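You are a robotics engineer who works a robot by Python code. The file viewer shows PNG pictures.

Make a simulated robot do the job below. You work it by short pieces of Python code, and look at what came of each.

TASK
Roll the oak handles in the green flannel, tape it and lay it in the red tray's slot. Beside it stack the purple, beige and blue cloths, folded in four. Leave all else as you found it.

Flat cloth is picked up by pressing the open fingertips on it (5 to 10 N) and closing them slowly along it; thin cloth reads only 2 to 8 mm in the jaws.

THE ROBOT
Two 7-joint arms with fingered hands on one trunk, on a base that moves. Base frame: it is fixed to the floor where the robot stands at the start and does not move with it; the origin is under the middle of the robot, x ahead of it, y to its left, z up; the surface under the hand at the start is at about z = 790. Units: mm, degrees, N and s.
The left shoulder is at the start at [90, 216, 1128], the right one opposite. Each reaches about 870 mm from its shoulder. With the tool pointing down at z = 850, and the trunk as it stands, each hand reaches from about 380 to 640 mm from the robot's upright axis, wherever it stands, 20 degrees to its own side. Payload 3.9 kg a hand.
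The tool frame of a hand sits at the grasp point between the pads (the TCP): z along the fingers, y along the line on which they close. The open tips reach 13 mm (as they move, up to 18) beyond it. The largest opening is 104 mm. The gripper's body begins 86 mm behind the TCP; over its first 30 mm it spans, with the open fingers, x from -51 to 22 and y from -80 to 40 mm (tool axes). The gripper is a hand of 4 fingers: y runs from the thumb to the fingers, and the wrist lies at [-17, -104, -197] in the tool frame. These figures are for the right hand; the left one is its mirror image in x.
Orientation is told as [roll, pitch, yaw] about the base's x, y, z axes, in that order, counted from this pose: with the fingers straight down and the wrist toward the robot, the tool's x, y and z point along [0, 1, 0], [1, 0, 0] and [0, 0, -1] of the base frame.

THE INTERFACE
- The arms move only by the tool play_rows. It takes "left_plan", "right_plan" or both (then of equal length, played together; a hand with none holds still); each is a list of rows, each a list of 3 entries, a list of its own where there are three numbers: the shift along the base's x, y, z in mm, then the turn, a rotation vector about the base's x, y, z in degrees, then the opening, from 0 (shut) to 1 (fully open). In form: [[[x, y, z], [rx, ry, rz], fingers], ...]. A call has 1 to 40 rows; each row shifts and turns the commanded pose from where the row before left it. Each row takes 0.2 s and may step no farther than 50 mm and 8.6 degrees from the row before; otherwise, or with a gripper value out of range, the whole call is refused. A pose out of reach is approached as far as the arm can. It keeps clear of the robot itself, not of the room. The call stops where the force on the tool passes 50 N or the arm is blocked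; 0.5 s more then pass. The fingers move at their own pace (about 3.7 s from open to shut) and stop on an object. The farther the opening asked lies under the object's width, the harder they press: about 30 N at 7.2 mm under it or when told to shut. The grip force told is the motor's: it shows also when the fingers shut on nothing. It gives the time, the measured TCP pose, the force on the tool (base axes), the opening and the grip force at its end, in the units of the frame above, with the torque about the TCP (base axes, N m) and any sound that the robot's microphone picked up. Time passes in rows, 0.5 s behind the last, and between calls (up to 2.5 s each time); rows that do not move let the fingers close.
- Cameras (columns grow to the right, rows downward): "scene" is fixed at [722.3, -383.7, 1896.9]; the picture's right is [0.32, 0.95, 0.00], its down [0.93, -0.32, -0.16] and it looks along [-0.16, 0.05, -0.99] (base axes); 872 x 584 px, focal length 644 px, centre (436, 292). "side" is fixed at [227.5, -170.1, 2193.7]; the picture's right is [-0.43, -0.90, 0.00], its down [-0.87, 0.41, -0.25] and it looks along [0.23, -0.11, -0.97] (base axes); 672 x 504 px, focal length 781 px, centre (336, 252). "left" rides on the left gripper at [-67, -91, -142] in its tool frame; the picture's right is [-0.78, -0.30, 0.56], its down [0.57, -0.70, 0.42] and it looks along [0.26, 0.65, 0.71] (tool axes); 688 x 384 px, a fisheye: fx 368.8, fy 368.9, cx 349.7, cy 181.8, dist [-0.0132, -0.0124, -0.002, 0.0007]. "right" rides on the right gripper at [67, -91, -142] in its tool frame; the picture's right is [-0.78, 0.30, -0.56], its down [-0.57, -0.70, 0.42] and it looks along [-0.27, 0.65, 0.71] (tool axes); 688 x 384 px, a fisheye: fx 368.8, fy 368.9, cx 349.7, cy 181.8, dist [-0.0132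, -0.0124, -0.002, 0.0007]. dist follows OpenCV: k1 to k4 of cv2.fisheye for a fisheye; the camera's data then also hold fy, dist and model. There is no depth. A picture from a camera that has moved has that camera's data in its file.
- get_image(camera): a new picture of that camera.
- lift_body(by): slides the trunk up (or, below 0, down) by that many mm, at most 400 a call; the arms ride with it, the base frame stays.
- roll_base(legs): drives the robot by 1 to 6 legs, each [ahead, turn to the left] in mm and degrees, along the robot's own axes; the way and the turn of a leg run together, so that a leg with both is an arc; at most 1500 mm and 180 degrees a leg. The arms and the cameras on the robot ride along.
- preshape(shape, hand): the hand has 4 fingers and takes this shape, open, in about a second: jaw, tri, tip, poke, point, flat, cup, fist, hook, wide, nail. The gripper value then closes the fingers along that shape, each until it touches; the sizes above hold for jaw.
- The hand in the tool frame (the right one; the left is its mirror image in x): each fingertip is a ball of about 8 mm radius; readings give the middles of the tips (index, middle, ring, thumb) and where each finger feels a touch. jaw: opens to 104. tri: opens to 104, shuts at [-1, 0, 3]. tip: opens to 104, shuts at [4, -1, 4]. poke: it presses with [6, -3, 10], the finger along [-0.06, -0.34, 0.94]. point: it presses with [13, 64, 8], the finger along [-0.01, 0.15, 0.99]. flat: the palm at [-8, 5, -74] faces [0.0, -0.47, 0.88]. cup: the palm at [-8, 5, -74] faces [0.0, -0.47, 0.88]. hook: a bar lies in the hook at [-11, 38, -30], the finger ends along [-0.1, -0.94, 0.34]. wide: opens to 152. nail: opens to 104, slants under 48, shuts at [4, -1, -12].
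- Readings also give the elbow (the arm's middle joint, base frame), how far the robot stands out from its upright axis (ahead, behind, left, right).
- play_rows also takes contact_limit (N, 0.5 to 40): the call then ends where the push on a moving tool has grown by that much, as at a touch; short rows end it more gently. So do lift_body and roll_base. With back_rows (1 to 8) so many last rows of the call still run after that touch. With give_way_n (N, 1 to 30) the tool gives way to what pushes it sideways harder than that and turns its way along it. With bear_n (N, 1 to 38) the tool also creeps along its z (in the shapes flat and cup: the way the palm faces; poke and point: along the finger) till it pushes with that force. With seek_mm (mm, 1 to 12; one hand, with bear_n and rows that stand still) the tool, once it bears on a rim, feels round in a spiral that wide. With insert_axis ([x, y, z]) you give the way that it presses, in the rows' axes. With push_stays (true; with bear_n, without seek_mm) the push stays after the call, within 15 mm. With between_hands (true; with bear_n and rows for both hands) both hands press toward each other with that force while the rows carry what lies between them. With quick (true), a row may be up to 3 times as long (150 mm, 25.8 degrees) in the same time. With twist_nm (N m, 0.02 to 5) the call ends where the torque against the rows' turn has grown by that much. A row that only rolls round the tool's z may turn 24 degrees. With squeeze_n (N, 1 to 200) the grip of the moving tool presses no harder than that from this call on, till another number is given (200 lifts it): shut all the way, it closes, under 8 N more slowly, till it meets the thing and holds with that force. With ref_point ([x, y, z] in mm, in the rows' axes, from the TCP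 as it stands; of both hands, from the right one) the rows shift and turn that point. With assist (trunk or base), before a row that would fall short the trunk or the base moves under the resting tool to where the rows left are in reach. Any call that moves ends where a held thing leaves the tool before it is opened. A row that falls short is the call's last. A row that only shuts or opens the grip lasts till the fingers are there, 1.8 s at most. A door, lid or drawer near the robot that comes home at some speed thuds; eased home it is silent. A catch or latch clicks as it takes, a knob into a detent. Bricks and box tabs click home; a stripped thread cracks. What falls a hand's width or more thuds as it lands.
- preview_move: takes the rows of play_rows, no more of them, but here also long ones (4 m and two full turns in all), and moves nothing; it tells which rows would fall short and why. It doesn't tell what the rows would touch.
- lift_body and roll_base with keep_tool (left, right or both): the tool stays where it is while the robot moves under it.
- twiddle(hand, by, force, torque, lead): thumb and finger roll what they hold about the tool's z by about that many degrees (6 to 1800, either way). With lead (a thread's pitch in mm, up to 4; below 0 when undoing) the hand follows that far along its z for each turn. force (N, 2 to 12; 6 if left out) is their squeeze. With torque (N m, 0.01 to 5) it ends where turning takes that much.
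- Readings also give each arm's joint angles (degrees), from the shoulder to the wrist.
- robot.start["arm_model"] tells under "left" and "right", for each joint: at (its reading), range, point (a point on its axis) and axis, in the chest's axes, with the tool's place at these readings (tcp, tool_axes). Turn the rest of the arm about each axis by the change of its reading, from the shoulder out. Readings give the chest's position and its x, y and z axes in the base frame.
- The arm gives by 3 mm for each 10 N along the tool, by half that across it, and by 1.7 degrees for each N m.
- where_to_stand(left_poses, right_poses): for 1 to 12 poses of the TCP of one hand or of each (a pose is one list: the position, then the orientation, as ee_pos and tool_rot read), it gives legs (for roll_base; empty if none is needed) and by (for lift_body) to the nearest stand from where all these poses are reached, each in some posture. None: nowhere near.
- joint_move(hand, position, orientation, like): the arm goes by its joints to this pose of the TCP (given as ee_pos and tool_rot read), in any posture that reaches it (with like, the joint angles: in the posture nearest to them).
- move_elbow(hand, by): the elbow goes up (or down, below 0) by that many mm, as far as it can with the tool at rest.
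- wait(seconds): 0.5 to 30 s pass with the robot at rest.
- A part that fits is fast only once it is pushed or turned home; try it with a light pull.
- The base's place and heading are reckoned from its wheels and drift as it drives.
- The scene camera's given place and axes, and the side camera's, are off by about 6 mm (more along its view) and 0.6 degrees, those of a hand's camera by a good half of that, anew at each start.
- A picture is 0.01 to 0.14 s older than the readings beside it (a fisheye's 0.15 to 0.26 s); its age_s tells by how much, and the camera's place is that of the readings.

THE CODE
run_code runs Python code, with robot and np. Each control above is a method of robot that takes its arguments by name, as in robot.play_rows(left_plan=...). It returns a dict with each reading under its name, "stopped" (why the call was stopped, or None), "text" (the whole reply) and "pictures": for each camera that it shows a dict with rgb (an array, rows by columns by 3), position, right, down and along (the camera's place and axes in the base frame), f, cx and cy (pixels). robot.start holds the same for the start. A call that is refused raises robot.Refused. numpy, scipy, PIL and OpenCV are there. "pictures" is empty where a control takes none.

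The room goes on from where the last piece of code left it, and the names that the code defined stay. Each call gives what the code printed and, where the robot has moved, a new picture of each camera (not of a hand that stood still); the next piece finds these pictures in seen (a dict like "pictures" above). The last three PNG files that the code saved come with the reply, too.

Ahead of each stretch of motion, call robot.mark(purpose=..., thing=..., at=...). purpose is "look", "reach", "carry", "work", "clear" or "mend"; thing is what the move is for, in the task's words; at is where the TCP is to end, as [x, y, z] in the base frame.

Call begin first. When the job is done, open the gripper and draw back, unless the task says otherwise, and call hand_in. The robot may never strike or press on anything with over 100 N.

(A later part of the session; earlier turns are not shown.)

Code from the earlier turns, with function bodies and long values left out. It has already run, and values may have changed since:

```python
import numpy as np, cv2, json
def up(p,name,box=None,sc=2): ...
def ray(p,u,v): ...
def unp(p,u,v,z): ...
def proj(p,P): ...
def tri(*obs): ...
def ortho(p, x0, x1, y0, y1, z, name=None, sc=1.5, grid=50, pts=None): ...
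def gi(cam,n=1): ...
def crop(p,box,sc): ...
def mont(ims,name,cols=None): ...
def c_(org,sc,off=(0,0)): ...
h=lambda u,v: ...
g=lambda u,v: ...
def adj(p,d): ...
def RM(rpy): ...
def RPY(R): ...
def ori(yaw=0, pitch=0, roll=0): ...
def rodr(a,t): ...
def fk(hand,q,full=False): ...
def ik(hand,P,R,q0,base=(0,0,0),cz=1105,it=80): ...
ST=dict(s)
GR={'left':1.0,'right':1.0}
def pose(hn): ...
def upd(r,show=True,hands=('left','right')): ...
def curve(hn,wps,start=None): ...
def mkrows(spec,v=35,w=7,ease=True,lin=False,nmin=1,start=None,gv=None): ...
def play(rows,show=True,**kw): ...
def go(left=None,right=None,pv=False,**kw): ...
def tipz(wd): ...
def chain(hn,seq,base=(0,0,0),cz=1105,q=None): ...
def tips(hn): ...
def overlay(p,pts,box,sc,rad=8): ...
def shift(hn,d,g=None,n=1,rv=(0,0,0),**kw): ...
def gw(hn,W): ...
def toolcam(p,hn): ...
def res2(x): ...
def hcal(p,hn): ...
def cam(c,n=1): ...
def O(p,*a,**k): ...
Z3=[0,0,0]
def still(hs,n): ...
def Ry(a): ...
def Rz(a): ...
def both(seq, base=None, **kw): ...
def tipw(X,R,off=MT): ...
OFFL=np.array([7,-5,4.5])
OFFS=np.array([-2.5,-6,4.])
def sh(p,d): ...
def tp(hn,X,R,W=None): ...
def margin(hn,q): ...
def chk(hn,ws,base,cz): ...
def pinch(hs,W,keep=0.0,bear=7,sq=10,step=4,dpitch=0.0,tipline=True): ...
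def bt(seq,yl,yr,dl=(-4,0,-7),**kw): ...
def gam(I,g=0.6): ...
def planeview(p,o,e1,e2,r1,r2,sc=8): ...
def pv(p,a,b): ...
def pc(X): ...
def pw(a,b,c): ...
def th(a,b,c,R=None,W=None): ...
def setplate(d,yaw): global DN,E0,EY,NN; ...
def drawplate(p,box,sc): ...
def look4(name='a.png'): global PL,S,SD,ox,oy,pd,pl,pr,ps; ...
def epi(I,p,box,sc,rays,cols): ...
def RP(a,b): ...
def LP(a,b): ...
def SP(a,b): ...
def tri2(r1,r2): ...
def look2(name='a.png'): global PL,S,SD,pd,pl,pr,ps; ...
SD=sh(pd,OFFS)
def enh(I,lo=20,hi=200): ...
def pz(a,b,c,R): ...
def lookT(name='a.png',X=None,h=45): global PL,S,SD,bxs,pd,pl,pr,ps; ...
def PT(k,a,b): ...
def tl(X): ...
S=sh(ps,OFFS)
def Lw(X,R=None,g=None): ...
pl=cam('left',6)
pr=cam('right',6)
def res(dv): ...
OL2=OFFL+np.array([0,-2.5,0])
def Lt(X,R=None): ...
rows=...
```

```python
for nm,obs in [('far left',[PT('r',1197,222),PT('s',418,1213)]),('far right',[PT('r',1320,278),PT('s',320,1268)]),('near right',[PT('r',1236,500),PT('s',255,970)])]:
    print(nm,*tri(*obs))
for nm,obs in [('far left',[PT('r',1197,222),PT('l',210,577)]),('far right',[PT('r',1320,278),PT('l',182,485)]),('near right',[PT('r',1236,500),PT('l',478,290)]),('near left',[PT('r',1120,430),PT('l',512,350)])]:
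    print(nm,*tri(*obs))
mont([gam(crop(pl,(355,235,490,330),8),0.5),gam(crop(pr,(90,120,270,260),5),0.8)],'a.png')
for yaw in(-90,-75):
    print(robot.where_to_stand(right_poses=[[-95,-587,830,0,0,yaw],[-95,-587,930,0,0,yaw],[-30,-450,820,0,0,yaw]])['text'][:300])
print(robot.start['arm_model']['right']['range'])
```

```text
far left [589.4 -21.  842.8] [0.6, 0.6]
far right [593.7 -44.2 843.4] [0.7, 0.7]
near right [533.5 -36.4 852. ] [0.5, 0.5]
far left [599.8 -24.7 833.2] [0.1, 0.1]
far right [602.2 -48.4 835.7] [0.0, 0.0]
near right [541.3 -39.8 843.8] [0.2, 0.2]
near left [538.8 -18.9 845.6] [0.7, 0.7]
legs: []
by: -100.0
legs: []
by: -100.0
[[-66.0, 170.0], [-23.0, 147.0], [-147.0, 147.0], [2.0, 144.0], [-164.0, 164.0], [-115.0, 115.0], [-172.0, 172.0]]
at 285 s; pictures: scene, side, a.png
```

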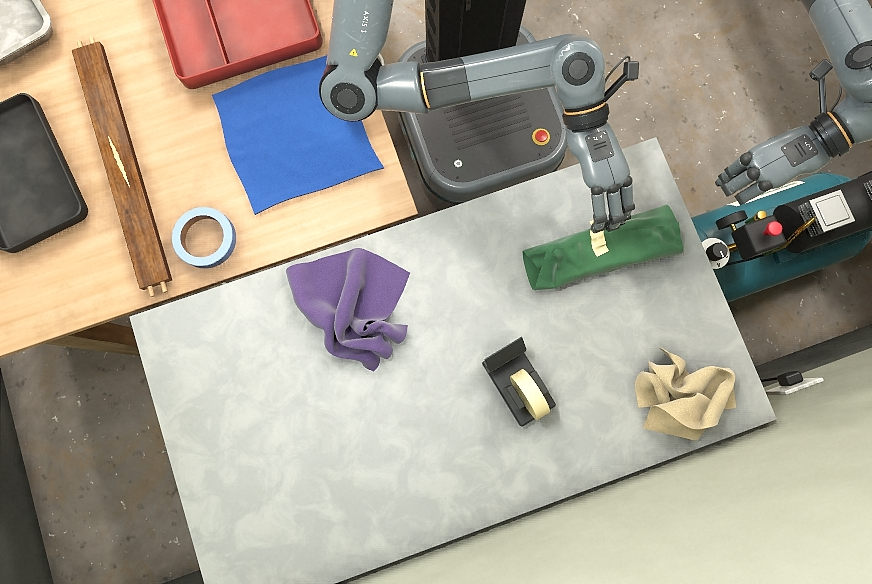

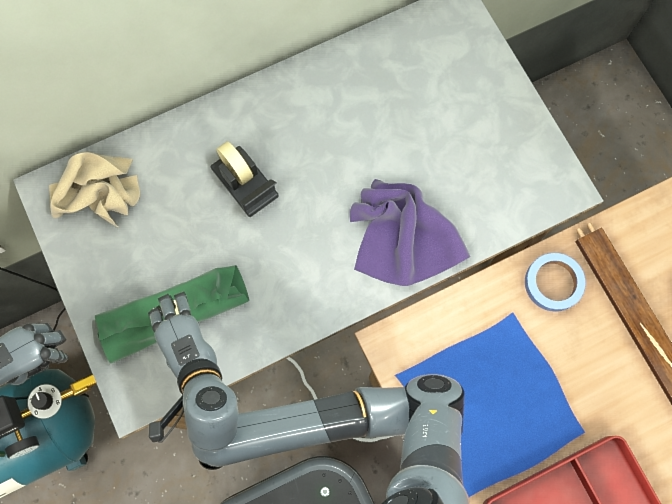

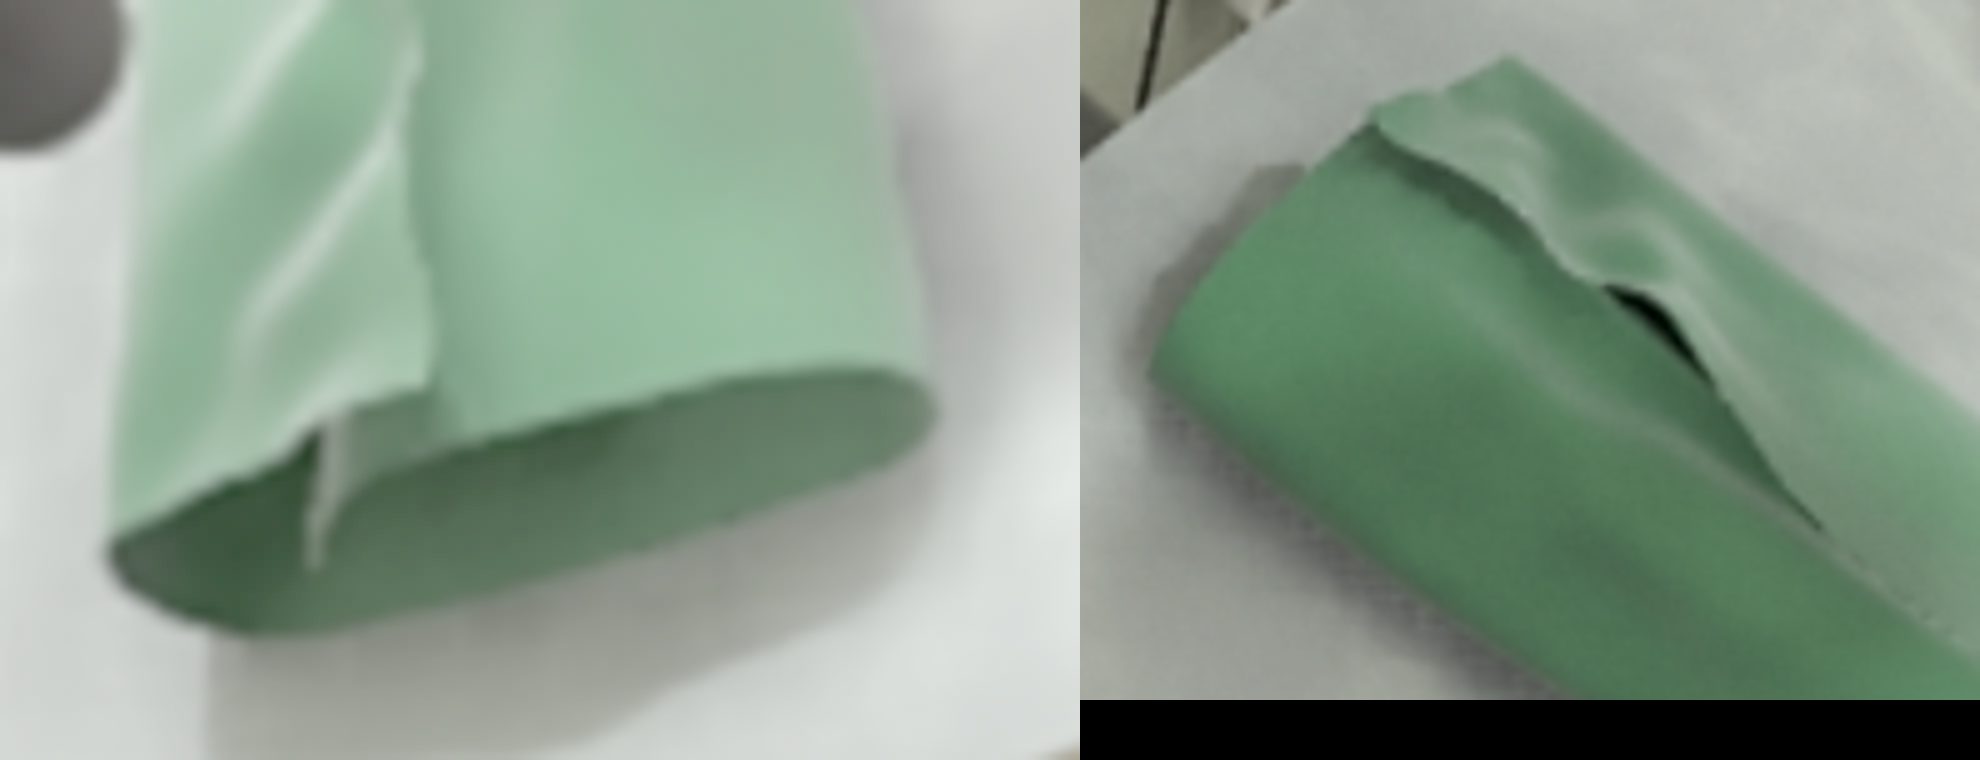

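```python
RG=ori(0,0,0);WG=92
def thw(X,W=WG,R=RG): return (np.array(X,float)-R@np.array([0,-(W/2+8),1.]),R,gw('right',W))
robot.mark(purpose='reach',thing='green flannel roll: thumb strokes the tape end down, then grasp',at=[585,-27,826])
r=go(right=[thw([548,-28,885]),thw([558,-29,858])],v=16,w=6)
r=go(right=[thw([555,-29,850]),thw([541,-28,846]),thw([533,-28,838]),thw([531,-28,824])],v=4,contact_limit=4)
print(tips('right').round(1))
lookT(X=np.array([560,-30,832.]),h=65)
```

```text
t 287.4 stopped: None base [16.9, -0.8, -0.0] chest z 1183.1
  right [612.4, -29.2, 858.9] [0.3, -0.3, 0.2] F [0.0, 0.0, 0.0] w 92.5 gf 0.1 elb [281.1, -301.0, 974.9] q [35, 24, -49, 100, 11, -82, 60]
   | right joints allow a turn about the tool's z of: [70.0, -150.0]
t 290.6 stopped: None base [16.9, -0.8, -0.0] chest z 1183.0
  right [584.8, -27.8, 825.1] [0.0, 0.3, -0.4] F [0.0, 0.0, 0.2] w 92.5 gf 0.0 elb [262.0, -307.8, 962.0] q [31, 25, -52, 102, 8, -81, 63]
   | right joints allow a turn about the tool's z of: [70.0, -180.0]
[[638.5 -16.2 821. ]
 [638.7 -39.7 820.8]
 [638.9 -61.9 823.2]
 [529.3 -27.9 822.7]]
at 291 s; pictures: scene, right, side, a.png
```

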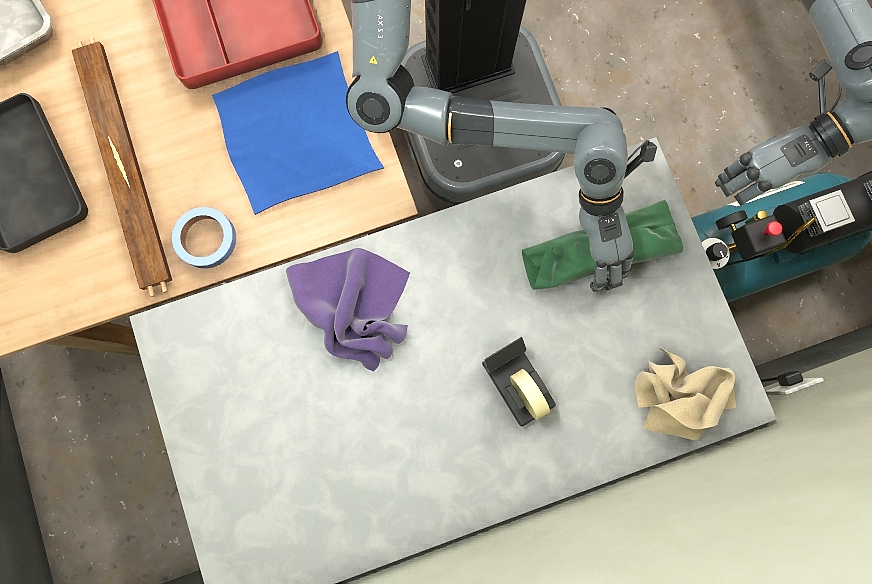

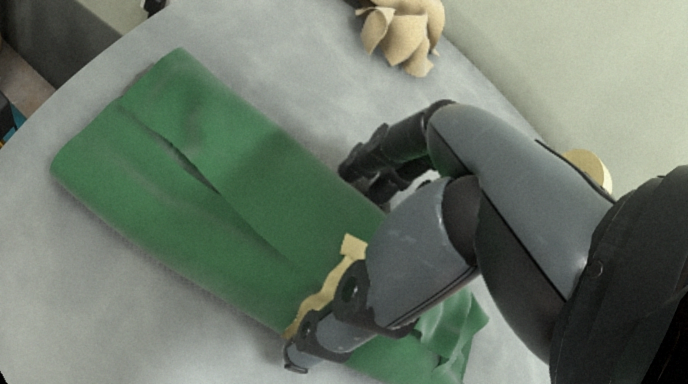

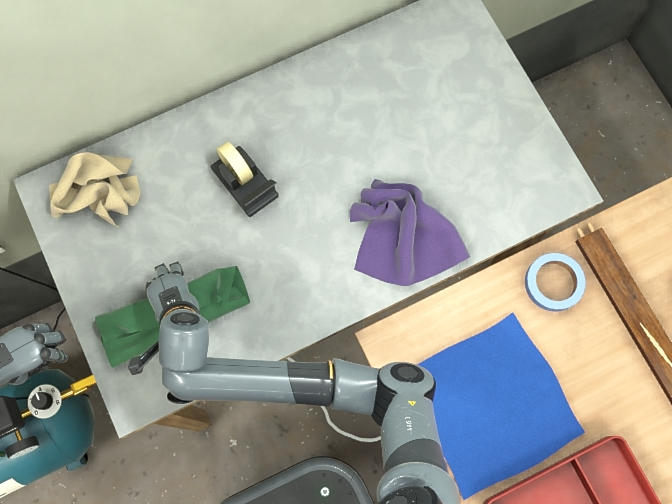

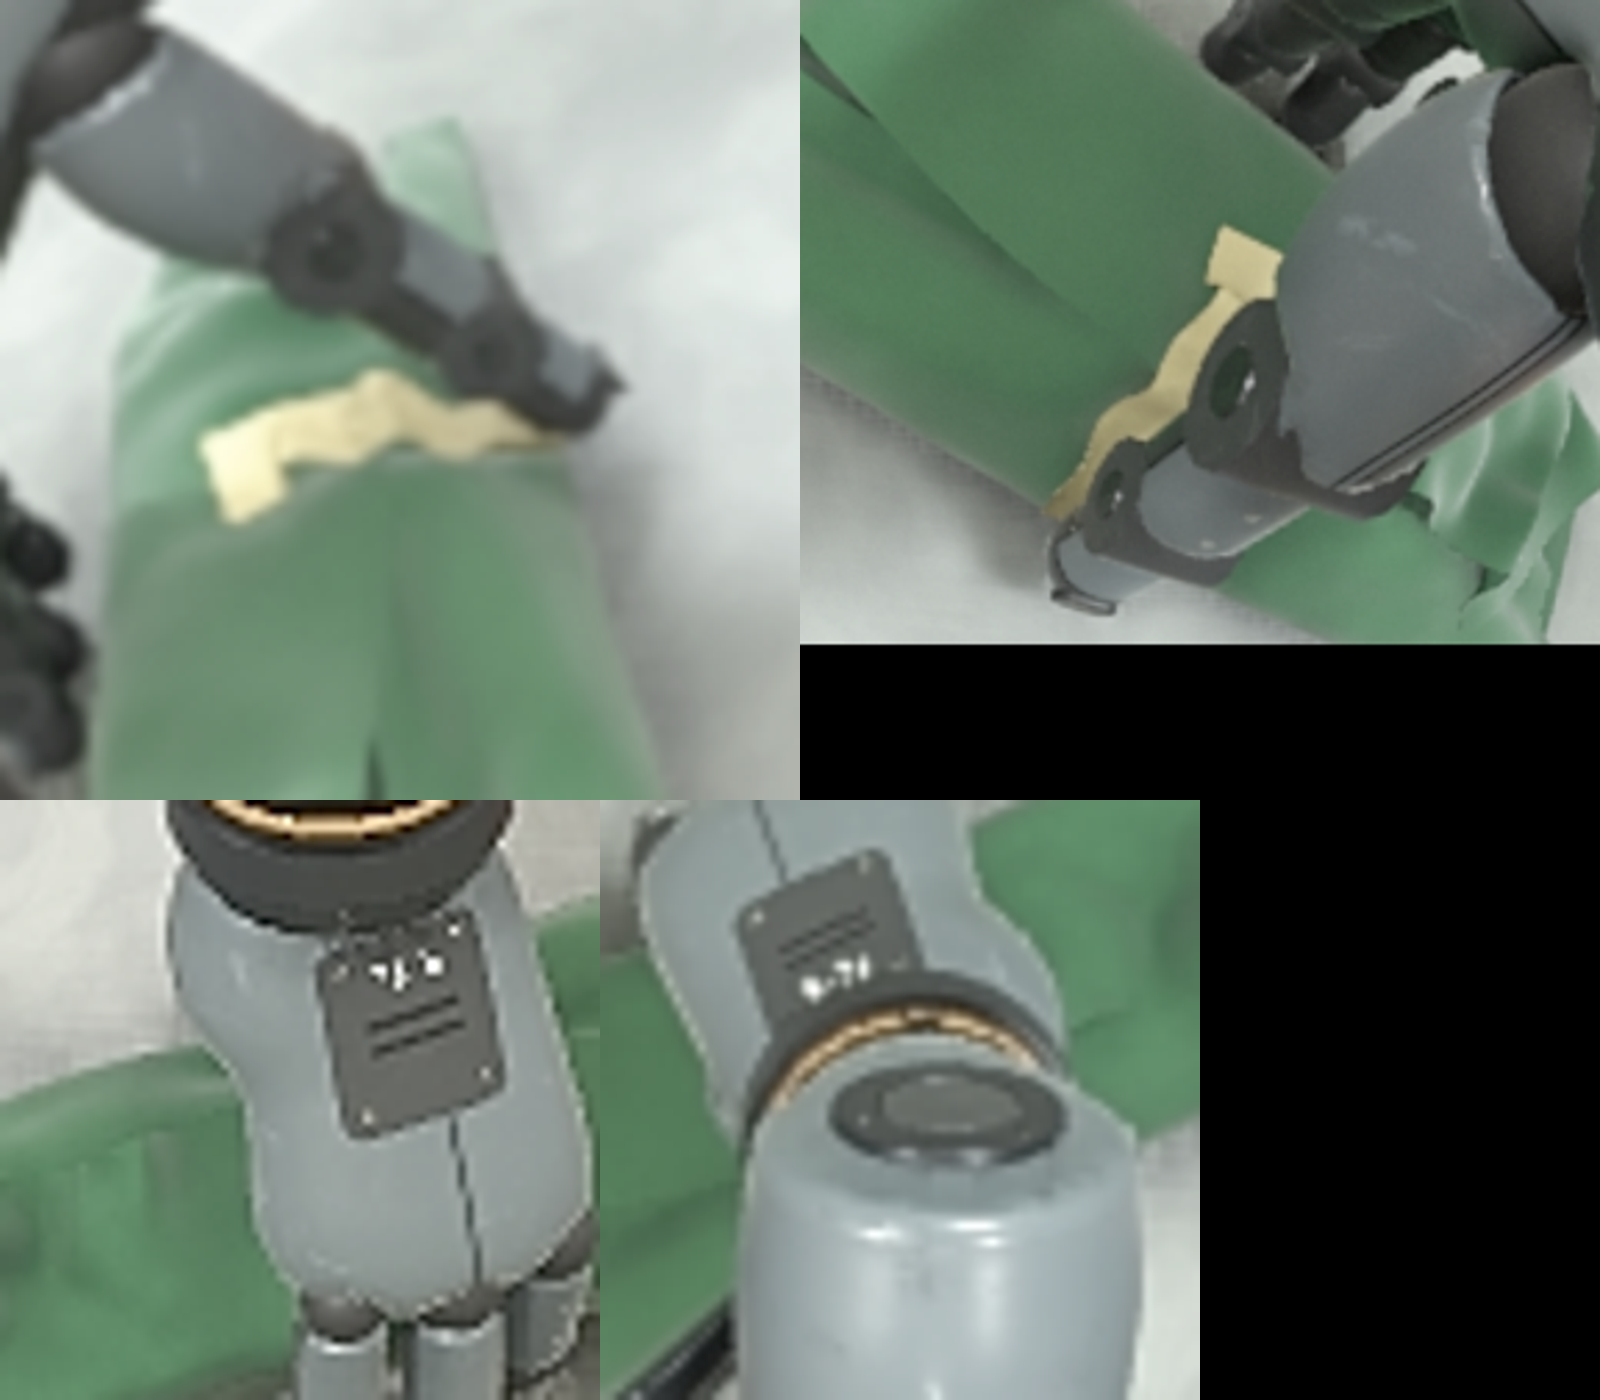

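```python
rows=[[[0,0,-0.5],Z3,gw('right',w_)] for w_ in (86,80,74,68)]+[[Z3,Z3,gw('right',w_)] for w_ in (62,56,50,44,38,32)]+[[Z3,Z3,gw('right',26)]]*4
r=play({'right_plan':rows},squeeze_n=15)
print(tips('right').round(1))
lookT(X=np.array([575,-30,832.]),h=75)
```

```text
t 294.6 stopped: None base [16.9, -0.8, -0.0] chest z 1183.0
  right [584.8, -27.8, 823.8] [0.0, 0.2, -0.4] F [0.9, 0.1, 2.1] w 63.7 gf 14.8 elb [261.0, -308.0, 962.1] q [31, 25, -52, 102, 7, -81, 63]
   | left_mean force: [-0.07, -0.11, -0.03]
   | right_mean force: [0.63, 0.1, 2.03]
   | right_touch: [[10.5, 32.3, 3.7], -, -, [-0.7, -33.6, 2.3]]
   | right joints allow a turn about the tool's z of: [70.0, -170.0]
[[624.9 -18.  819.9]
 [623.4 -38.8 819.8]
 [622.7 -60.7 823.9]
 [543.7 -27.1 820.4]]
at 295 s; pictures: scene, right, side, a.png
```

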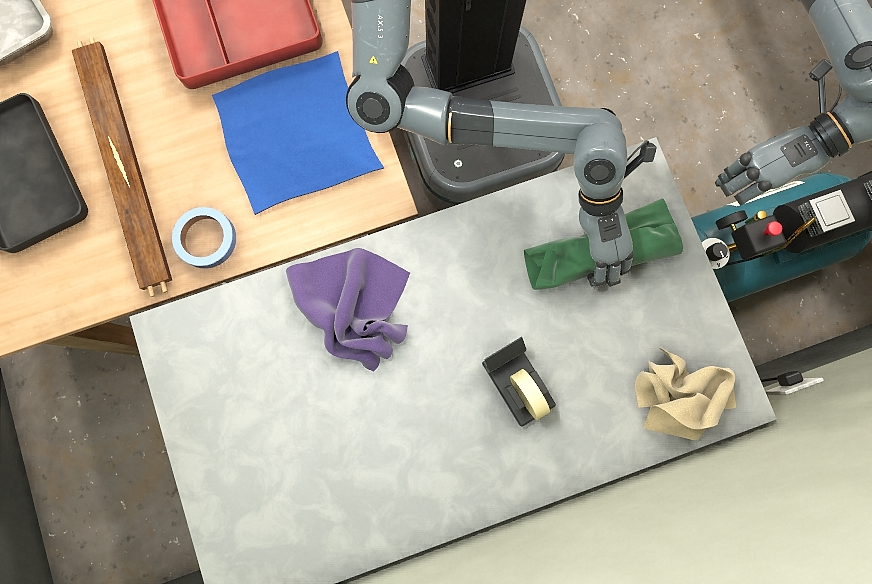

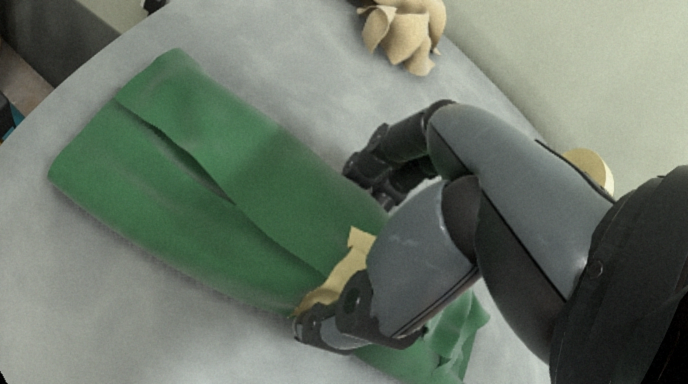

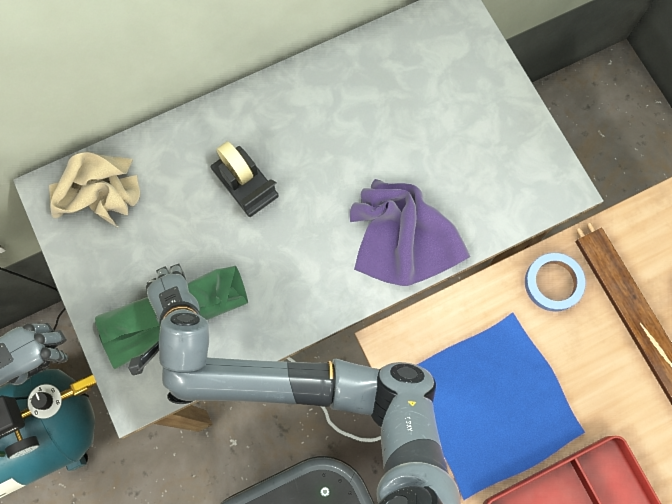

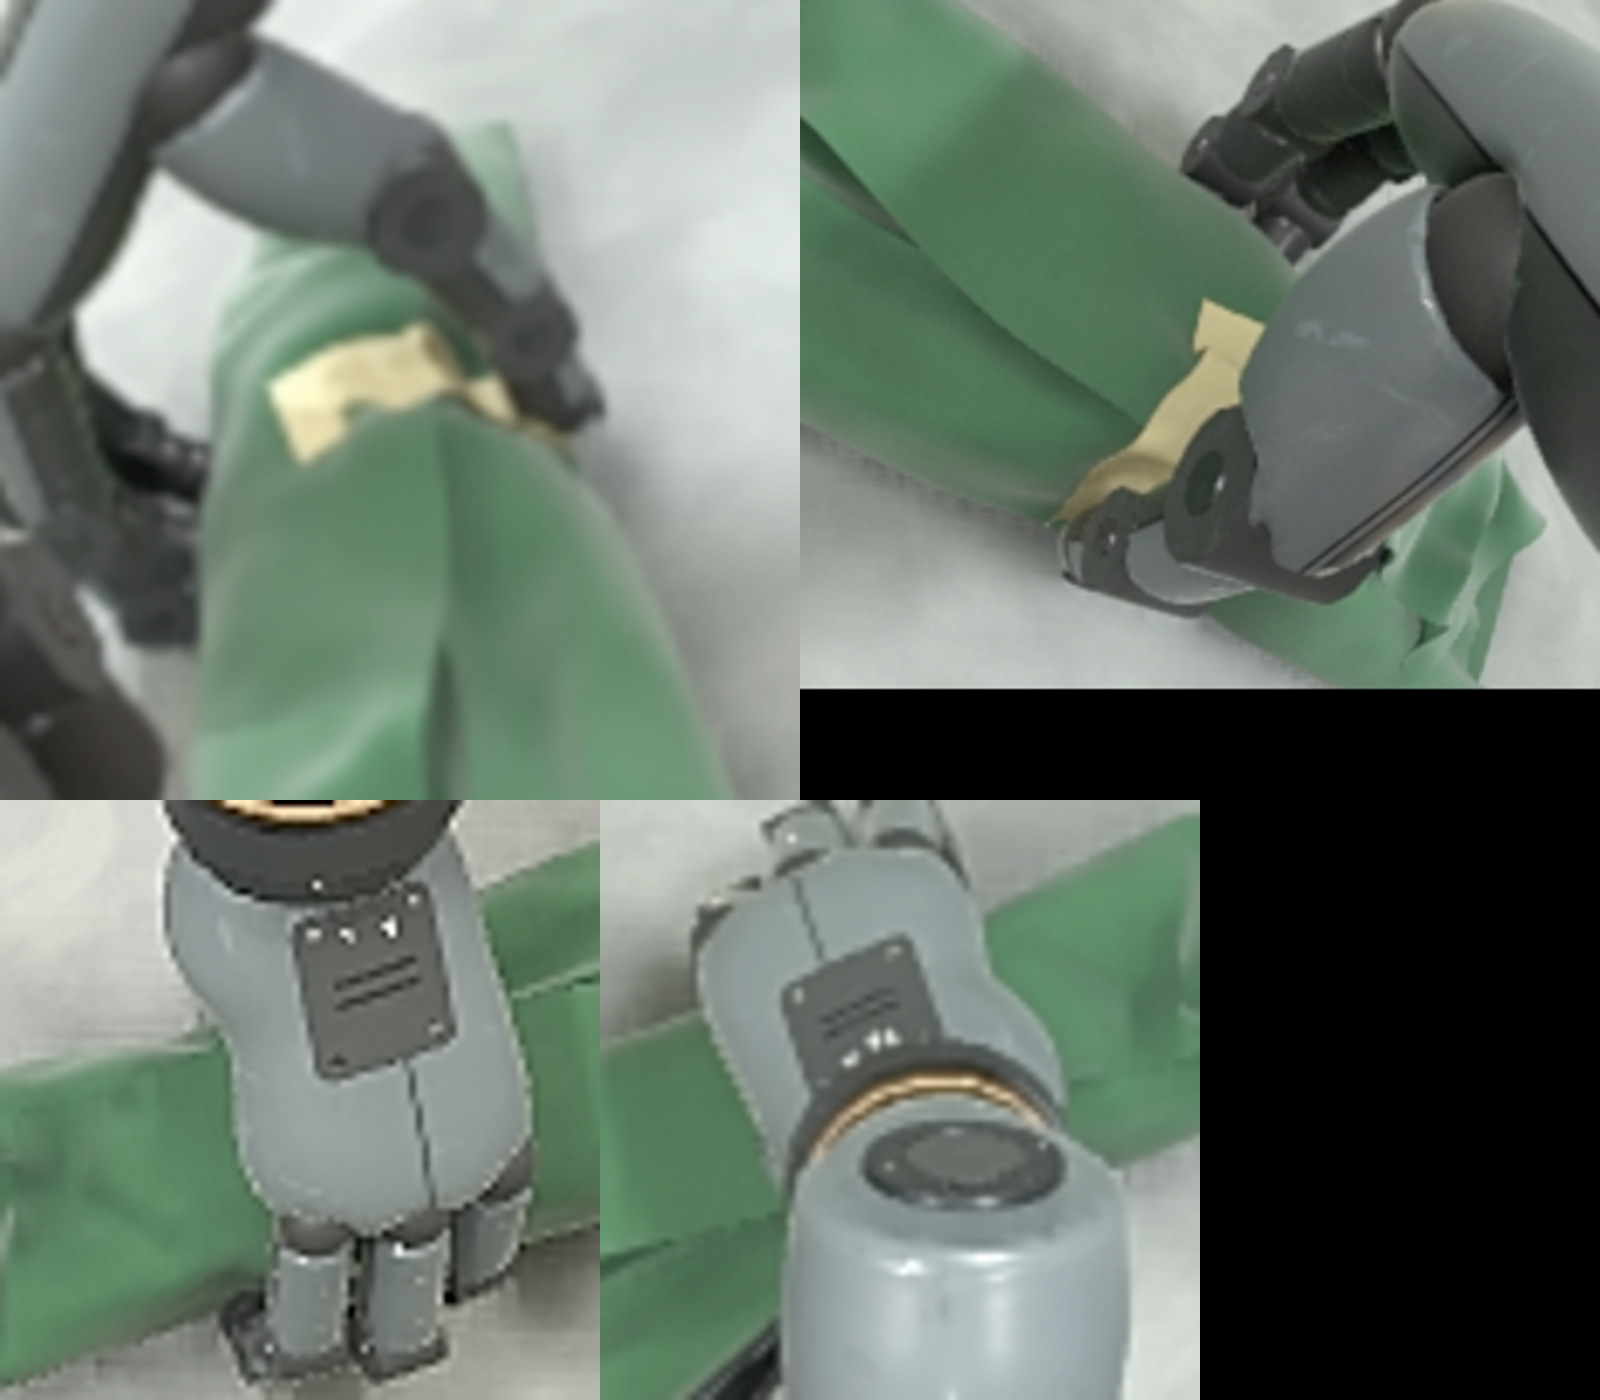

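```python
robot.mark(purpose='carry',thing='taped green flannel roll to the red tray slot',at=[-95,-587,840])
r=play({'right_plan':[[[0,0,d_],Z3,0.0] for d_ in (2,4,6,8,10,10,10)]+[[Z3,Z3,0.0]]*2})
print(tips('right').round(1),ST['right_moment'])
lookT(X=np.array([585,-25,870.]),h=150)
```

```text
t 296.9 stopped: stopped in row 8 (right hand): the held thing left the tool; the commanded pose is now the measured one base [16.9, -0.8, -0.0] chest z 1183.0
  right [584.8, -27.8, 872.7] [0.0, 0.3, -0.3] F [-0.1, 0.0, -0.1] w 26.7 gf 0.0 elb [273.1, -306.1, 970.0] q [33, 25, -49, 107, 10, -88, 61]
   | right joints allow a turn about the tool's z of: [50.0, -230.0]
   | stopped in row 8 (right hand): the held thing left the tool; the commanded pose is now the measured one
[[603.5 -20.  869.1]
 [606.  -39.3 868.5]
 [613.4 -60.2 872.9]
 [569.1 -27.5 870.3]] [0.0, -0.01, 0.0]
at 298 s; pictures: scene, right, side, a.png
```

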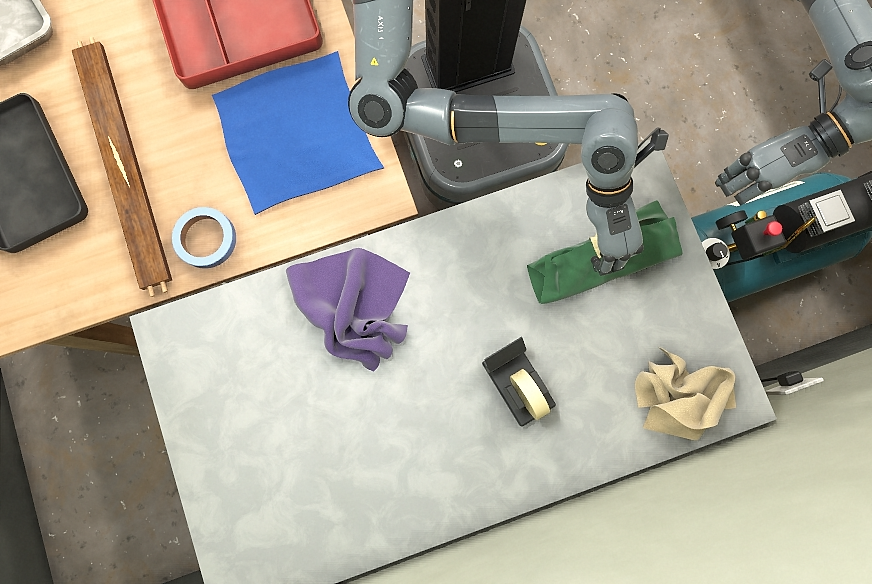

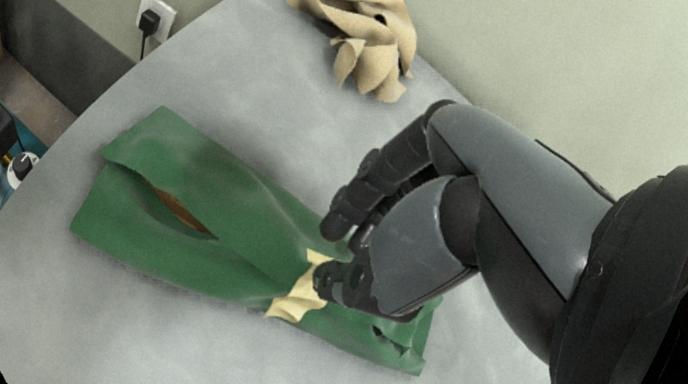

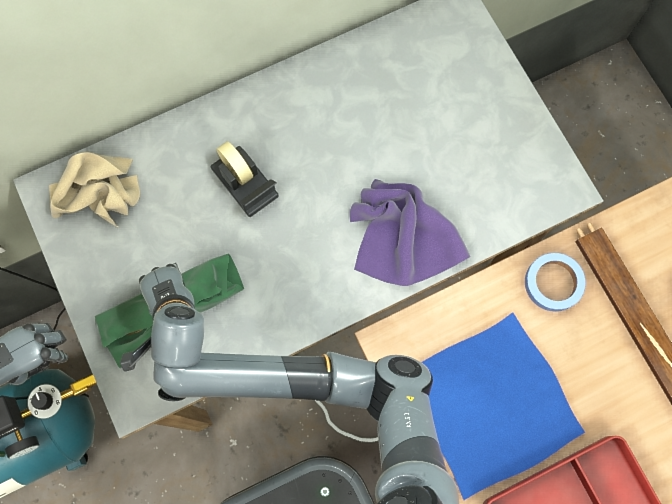

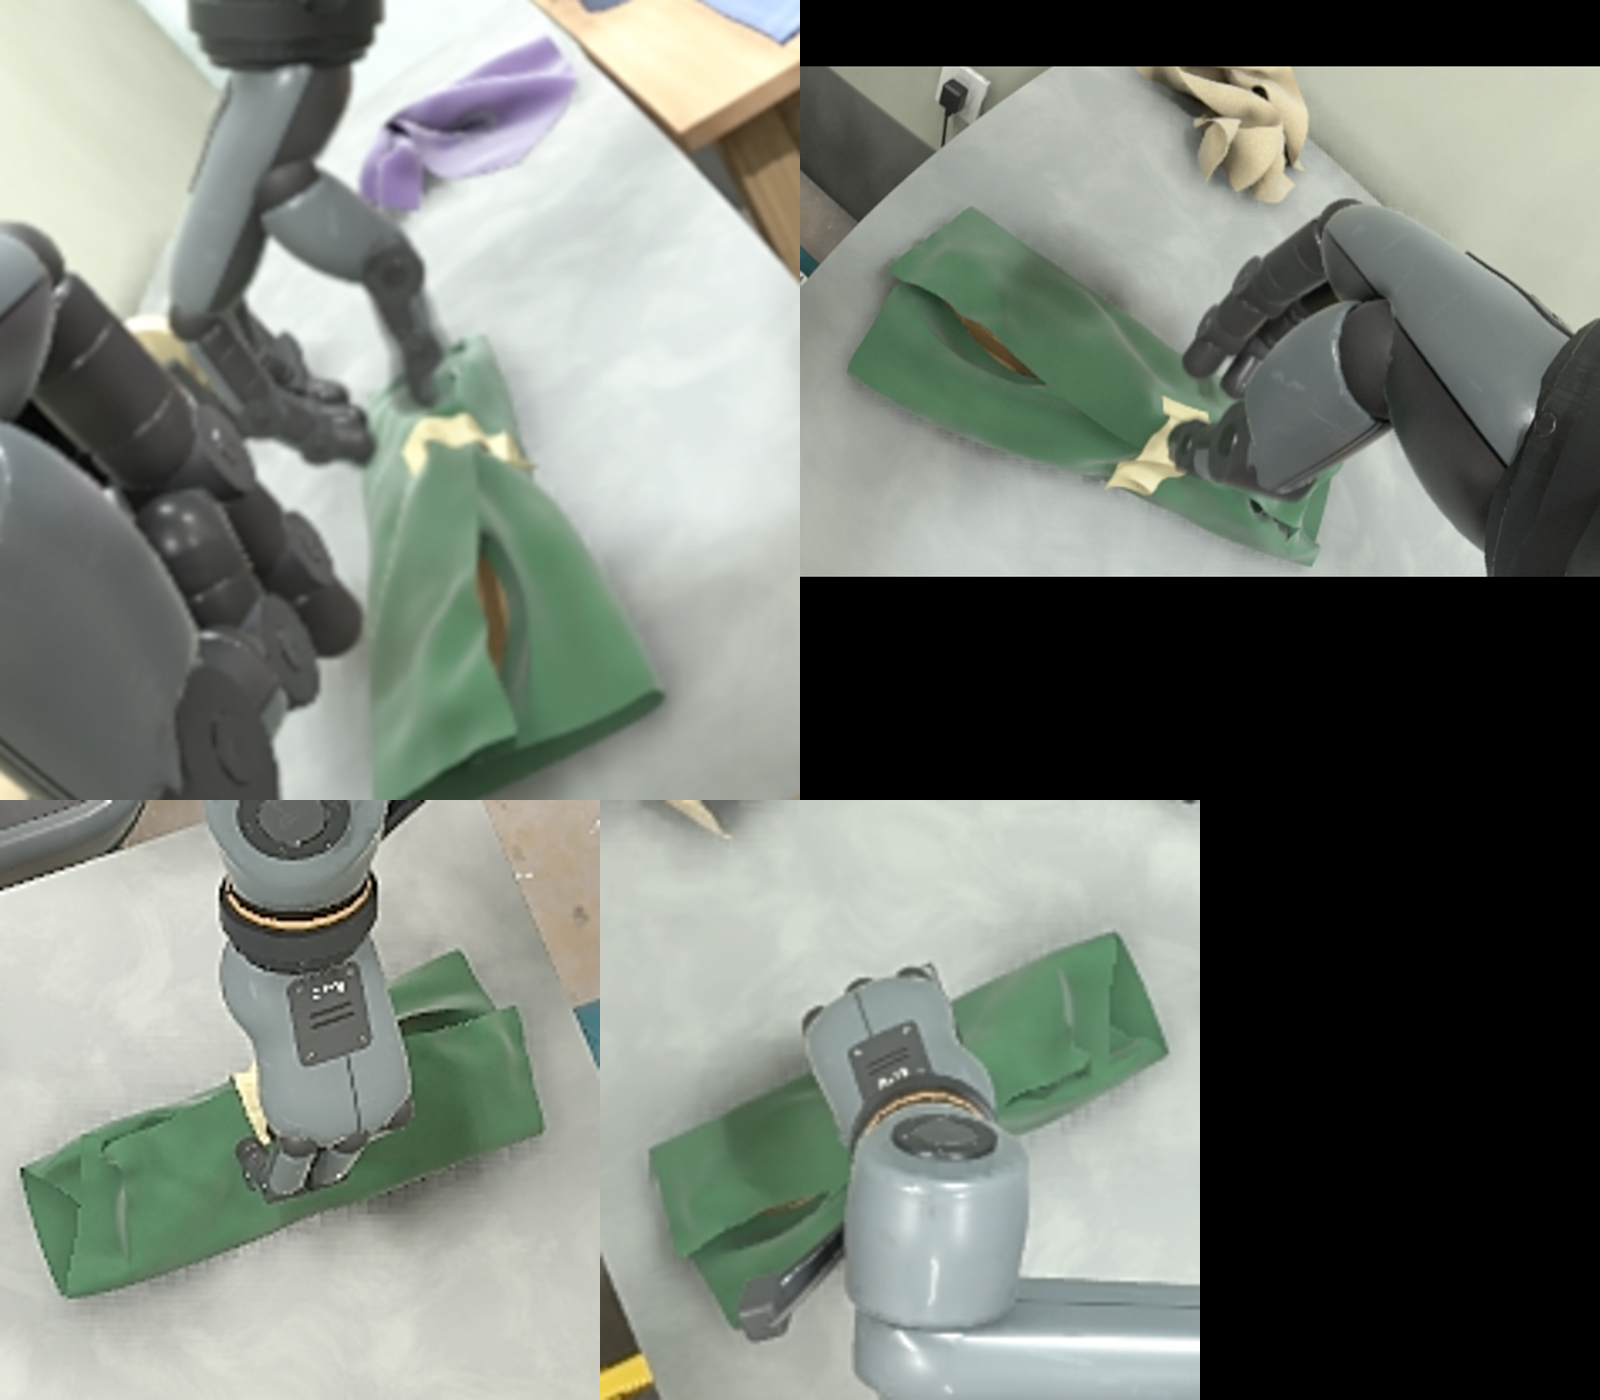

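```python
robot.mark(purpose='mend',thing='green flannel roll that slipped',at=[520,-40,930])
r=go(right=[(np.array([570,-30,905.]),ori(0,-5,0),gw('right',50)),(np.array([505,-50,935.]),ori(0,-18,0),gw('right',70))],v=18,w=5)
pl=cam('left',10); pr=cam('right',10); ps=cam('scene',10); pd=cam('side',10)
PL=sh(pl,OFFL);S=sh(ps,OFFS);SD=sh(pd,OFFS)
mont([O(S,505,675,-180,130,830,sc=4,grid=20),O(SD,505,675,-180,130,830,sc=4,grid=20)],'a.png',1)
mont([gam(crop(pl,(340,100,520,345),4),0.9),gam(crop(pr,(60,100,420,370),3),0.8)],'b.png')
```

```text
t 299.7 stopped: None base [16.9, -0.8, -0.0] chest z 1182.3
  right [505.2, -50.2, 935.2] [0.0, -17.9, 0.0] F [0.1, 0.0, -0.6] w 65.1 gf 0.1 elb [216.0, -361.1, 958.9] q [22, 35, -56, 132, -13, -90, 68]
   | right joints allow a turn about the tool's z of: [60.0, -280.0]
at 300 s; pictures: scene, right, side, a.png, b.png
```

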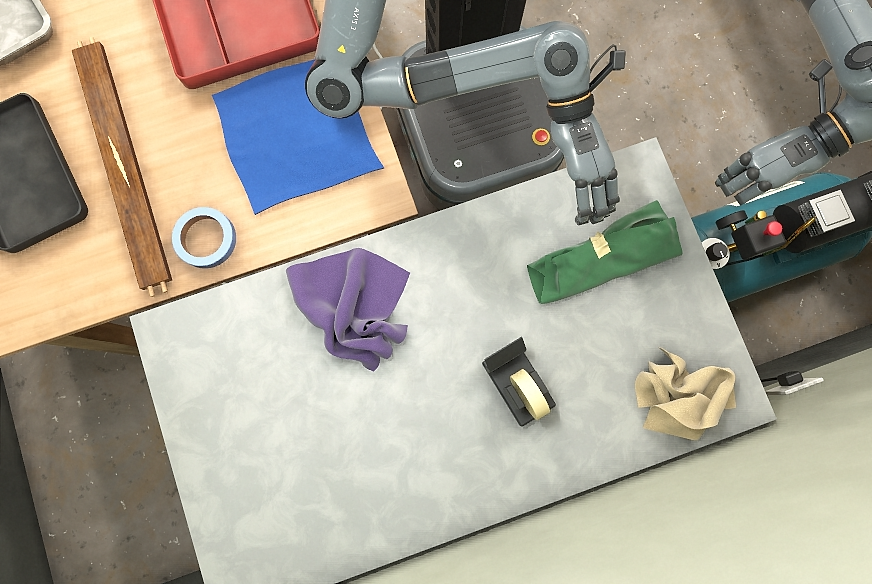

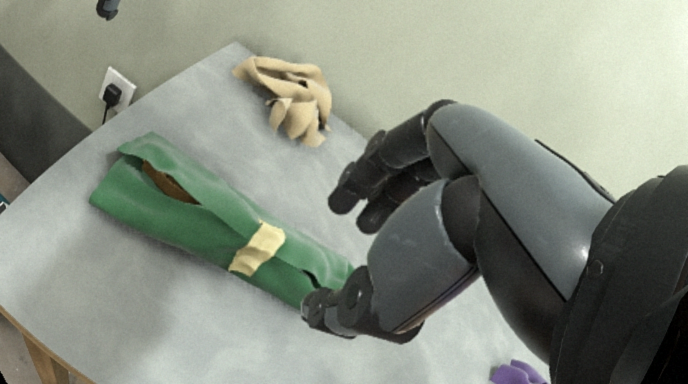

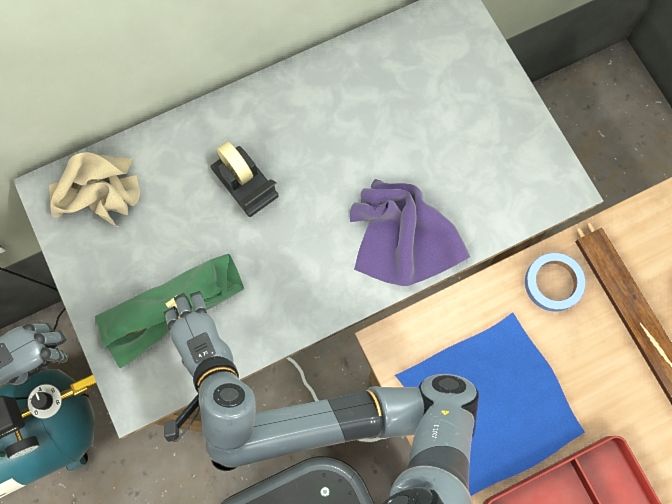

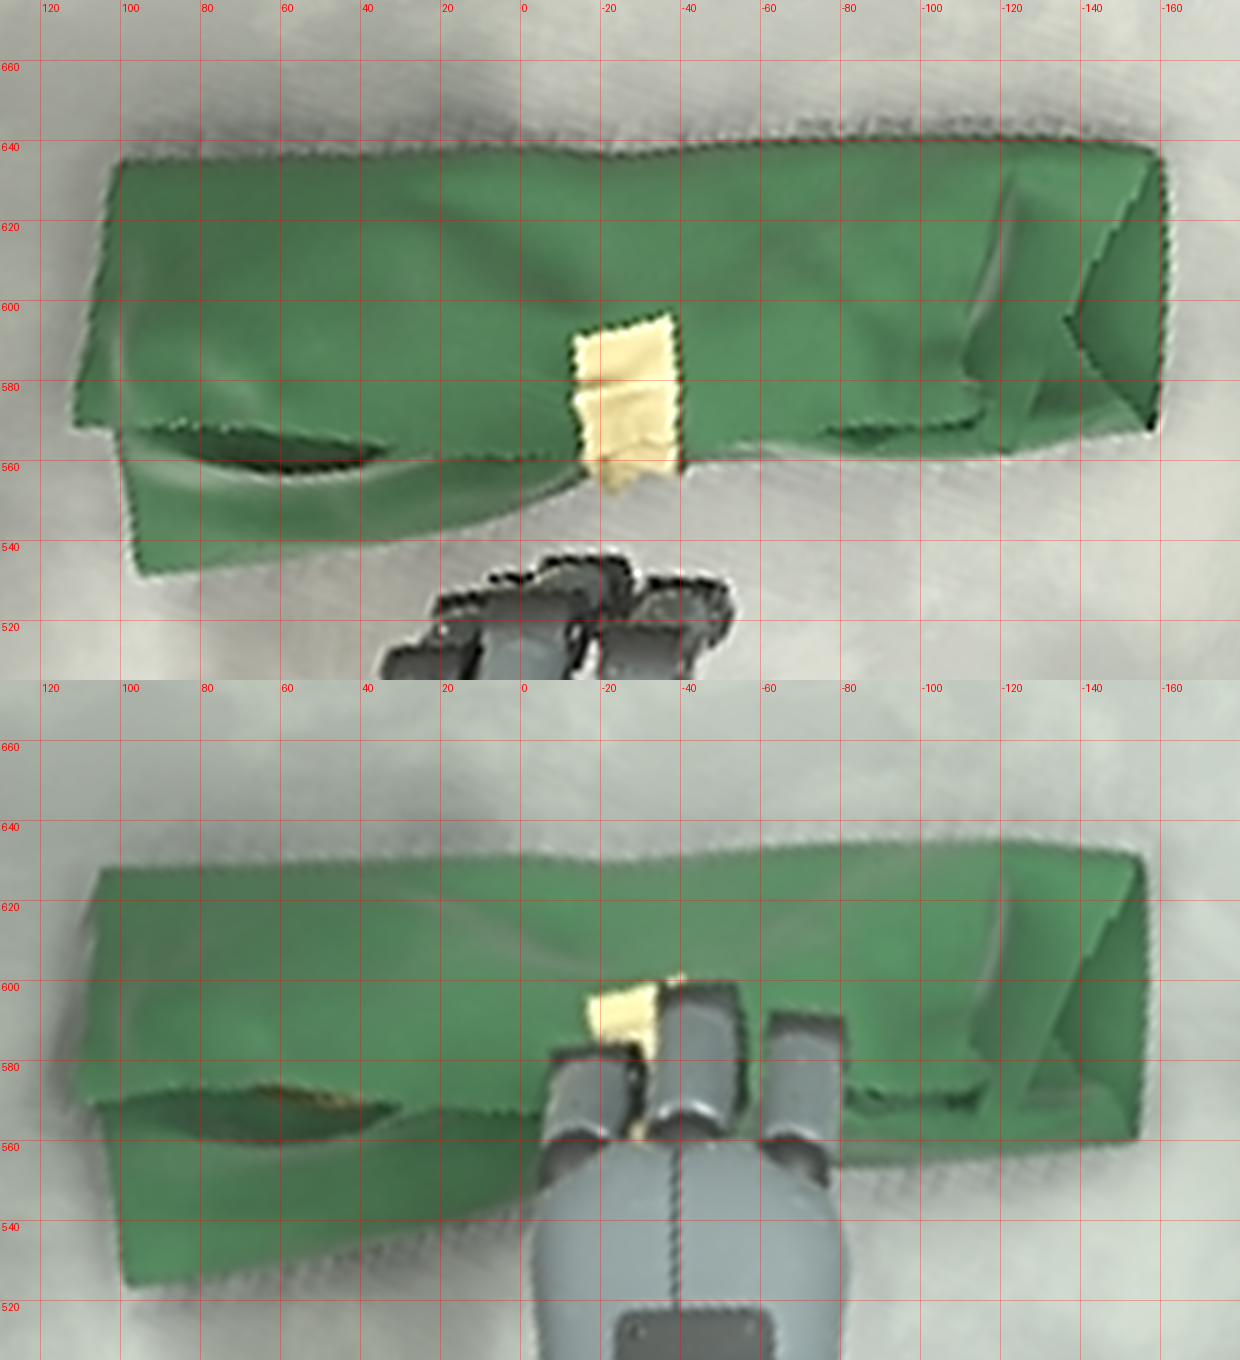

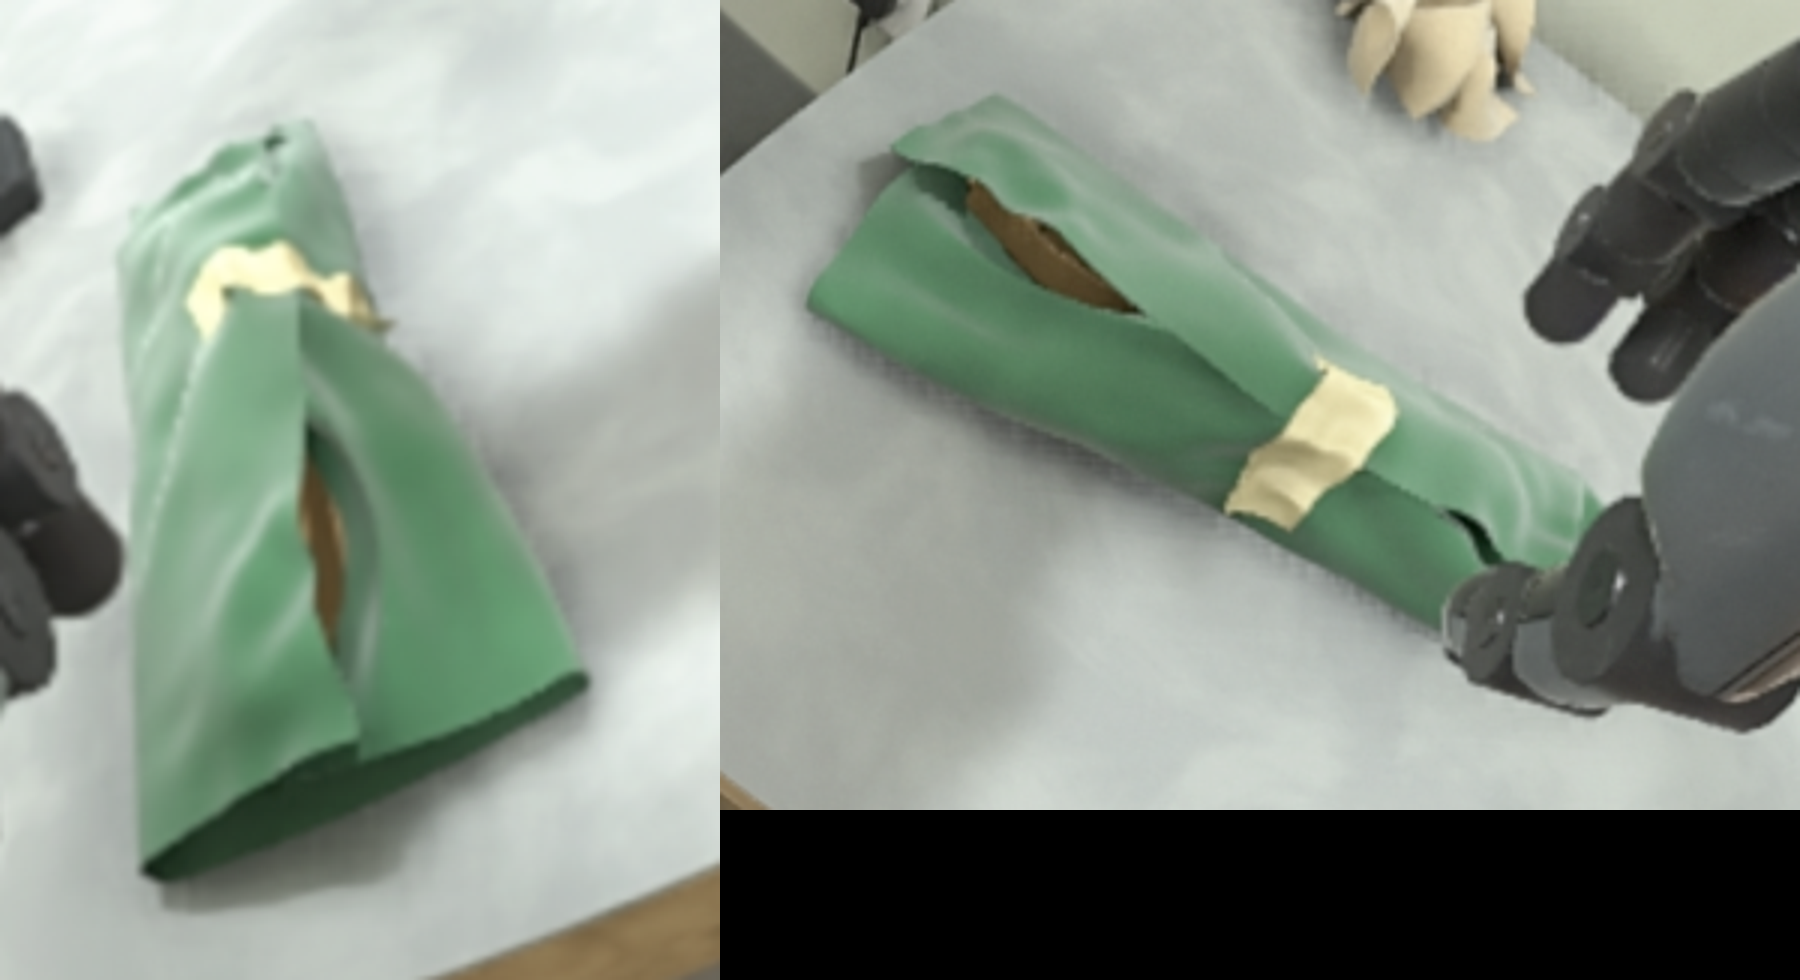

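```python
r=robot.preshape(shape='jaw',hand='left');upd(r,True,['left']);GR['left']=1.0
for yaw in (-90,-75):
    go(left=[Lw([560,150,865],R=ori(yaw,-60,0),g=gw('left',28)),Lw([556,92,832],R=ori(yaw,-60,0)),Lw([612,100,852],R=ori(yaw,-60,0))],pv=True)
```

```text
t 300.6 stopped: None base [16.9, -0.8, -0.0] chest z 1182.3
  left [560.7, 159.9, 935.8] [-0.2, -19.9, -79.6] F [0.0, 0.1, 0.1] w 92.7 gf 0.0 elb [217.0, 397.9, 986.9] q [21, 40, -6, 106, 92, -80, -48]
12 rows: every row is in reach
left fingertips at the last pose, as now bent (base frame): [[593.0, 74.0, 893.0], [616.0, 75.0, 891.0], [639.0, 76.0, 893.0], [605.0, 132.0, 796.0]]
11 rows: every row is in reach
left fingertips at the last pose, as now bent (base frame): [[601.0, 72.0, 893.0], [623.0, 79.0, 892.0], [645.0, 86.0, 894.0], [598.0, 131.0, 797.0]]
at 301 s; pictures: scene, right, left, side
```

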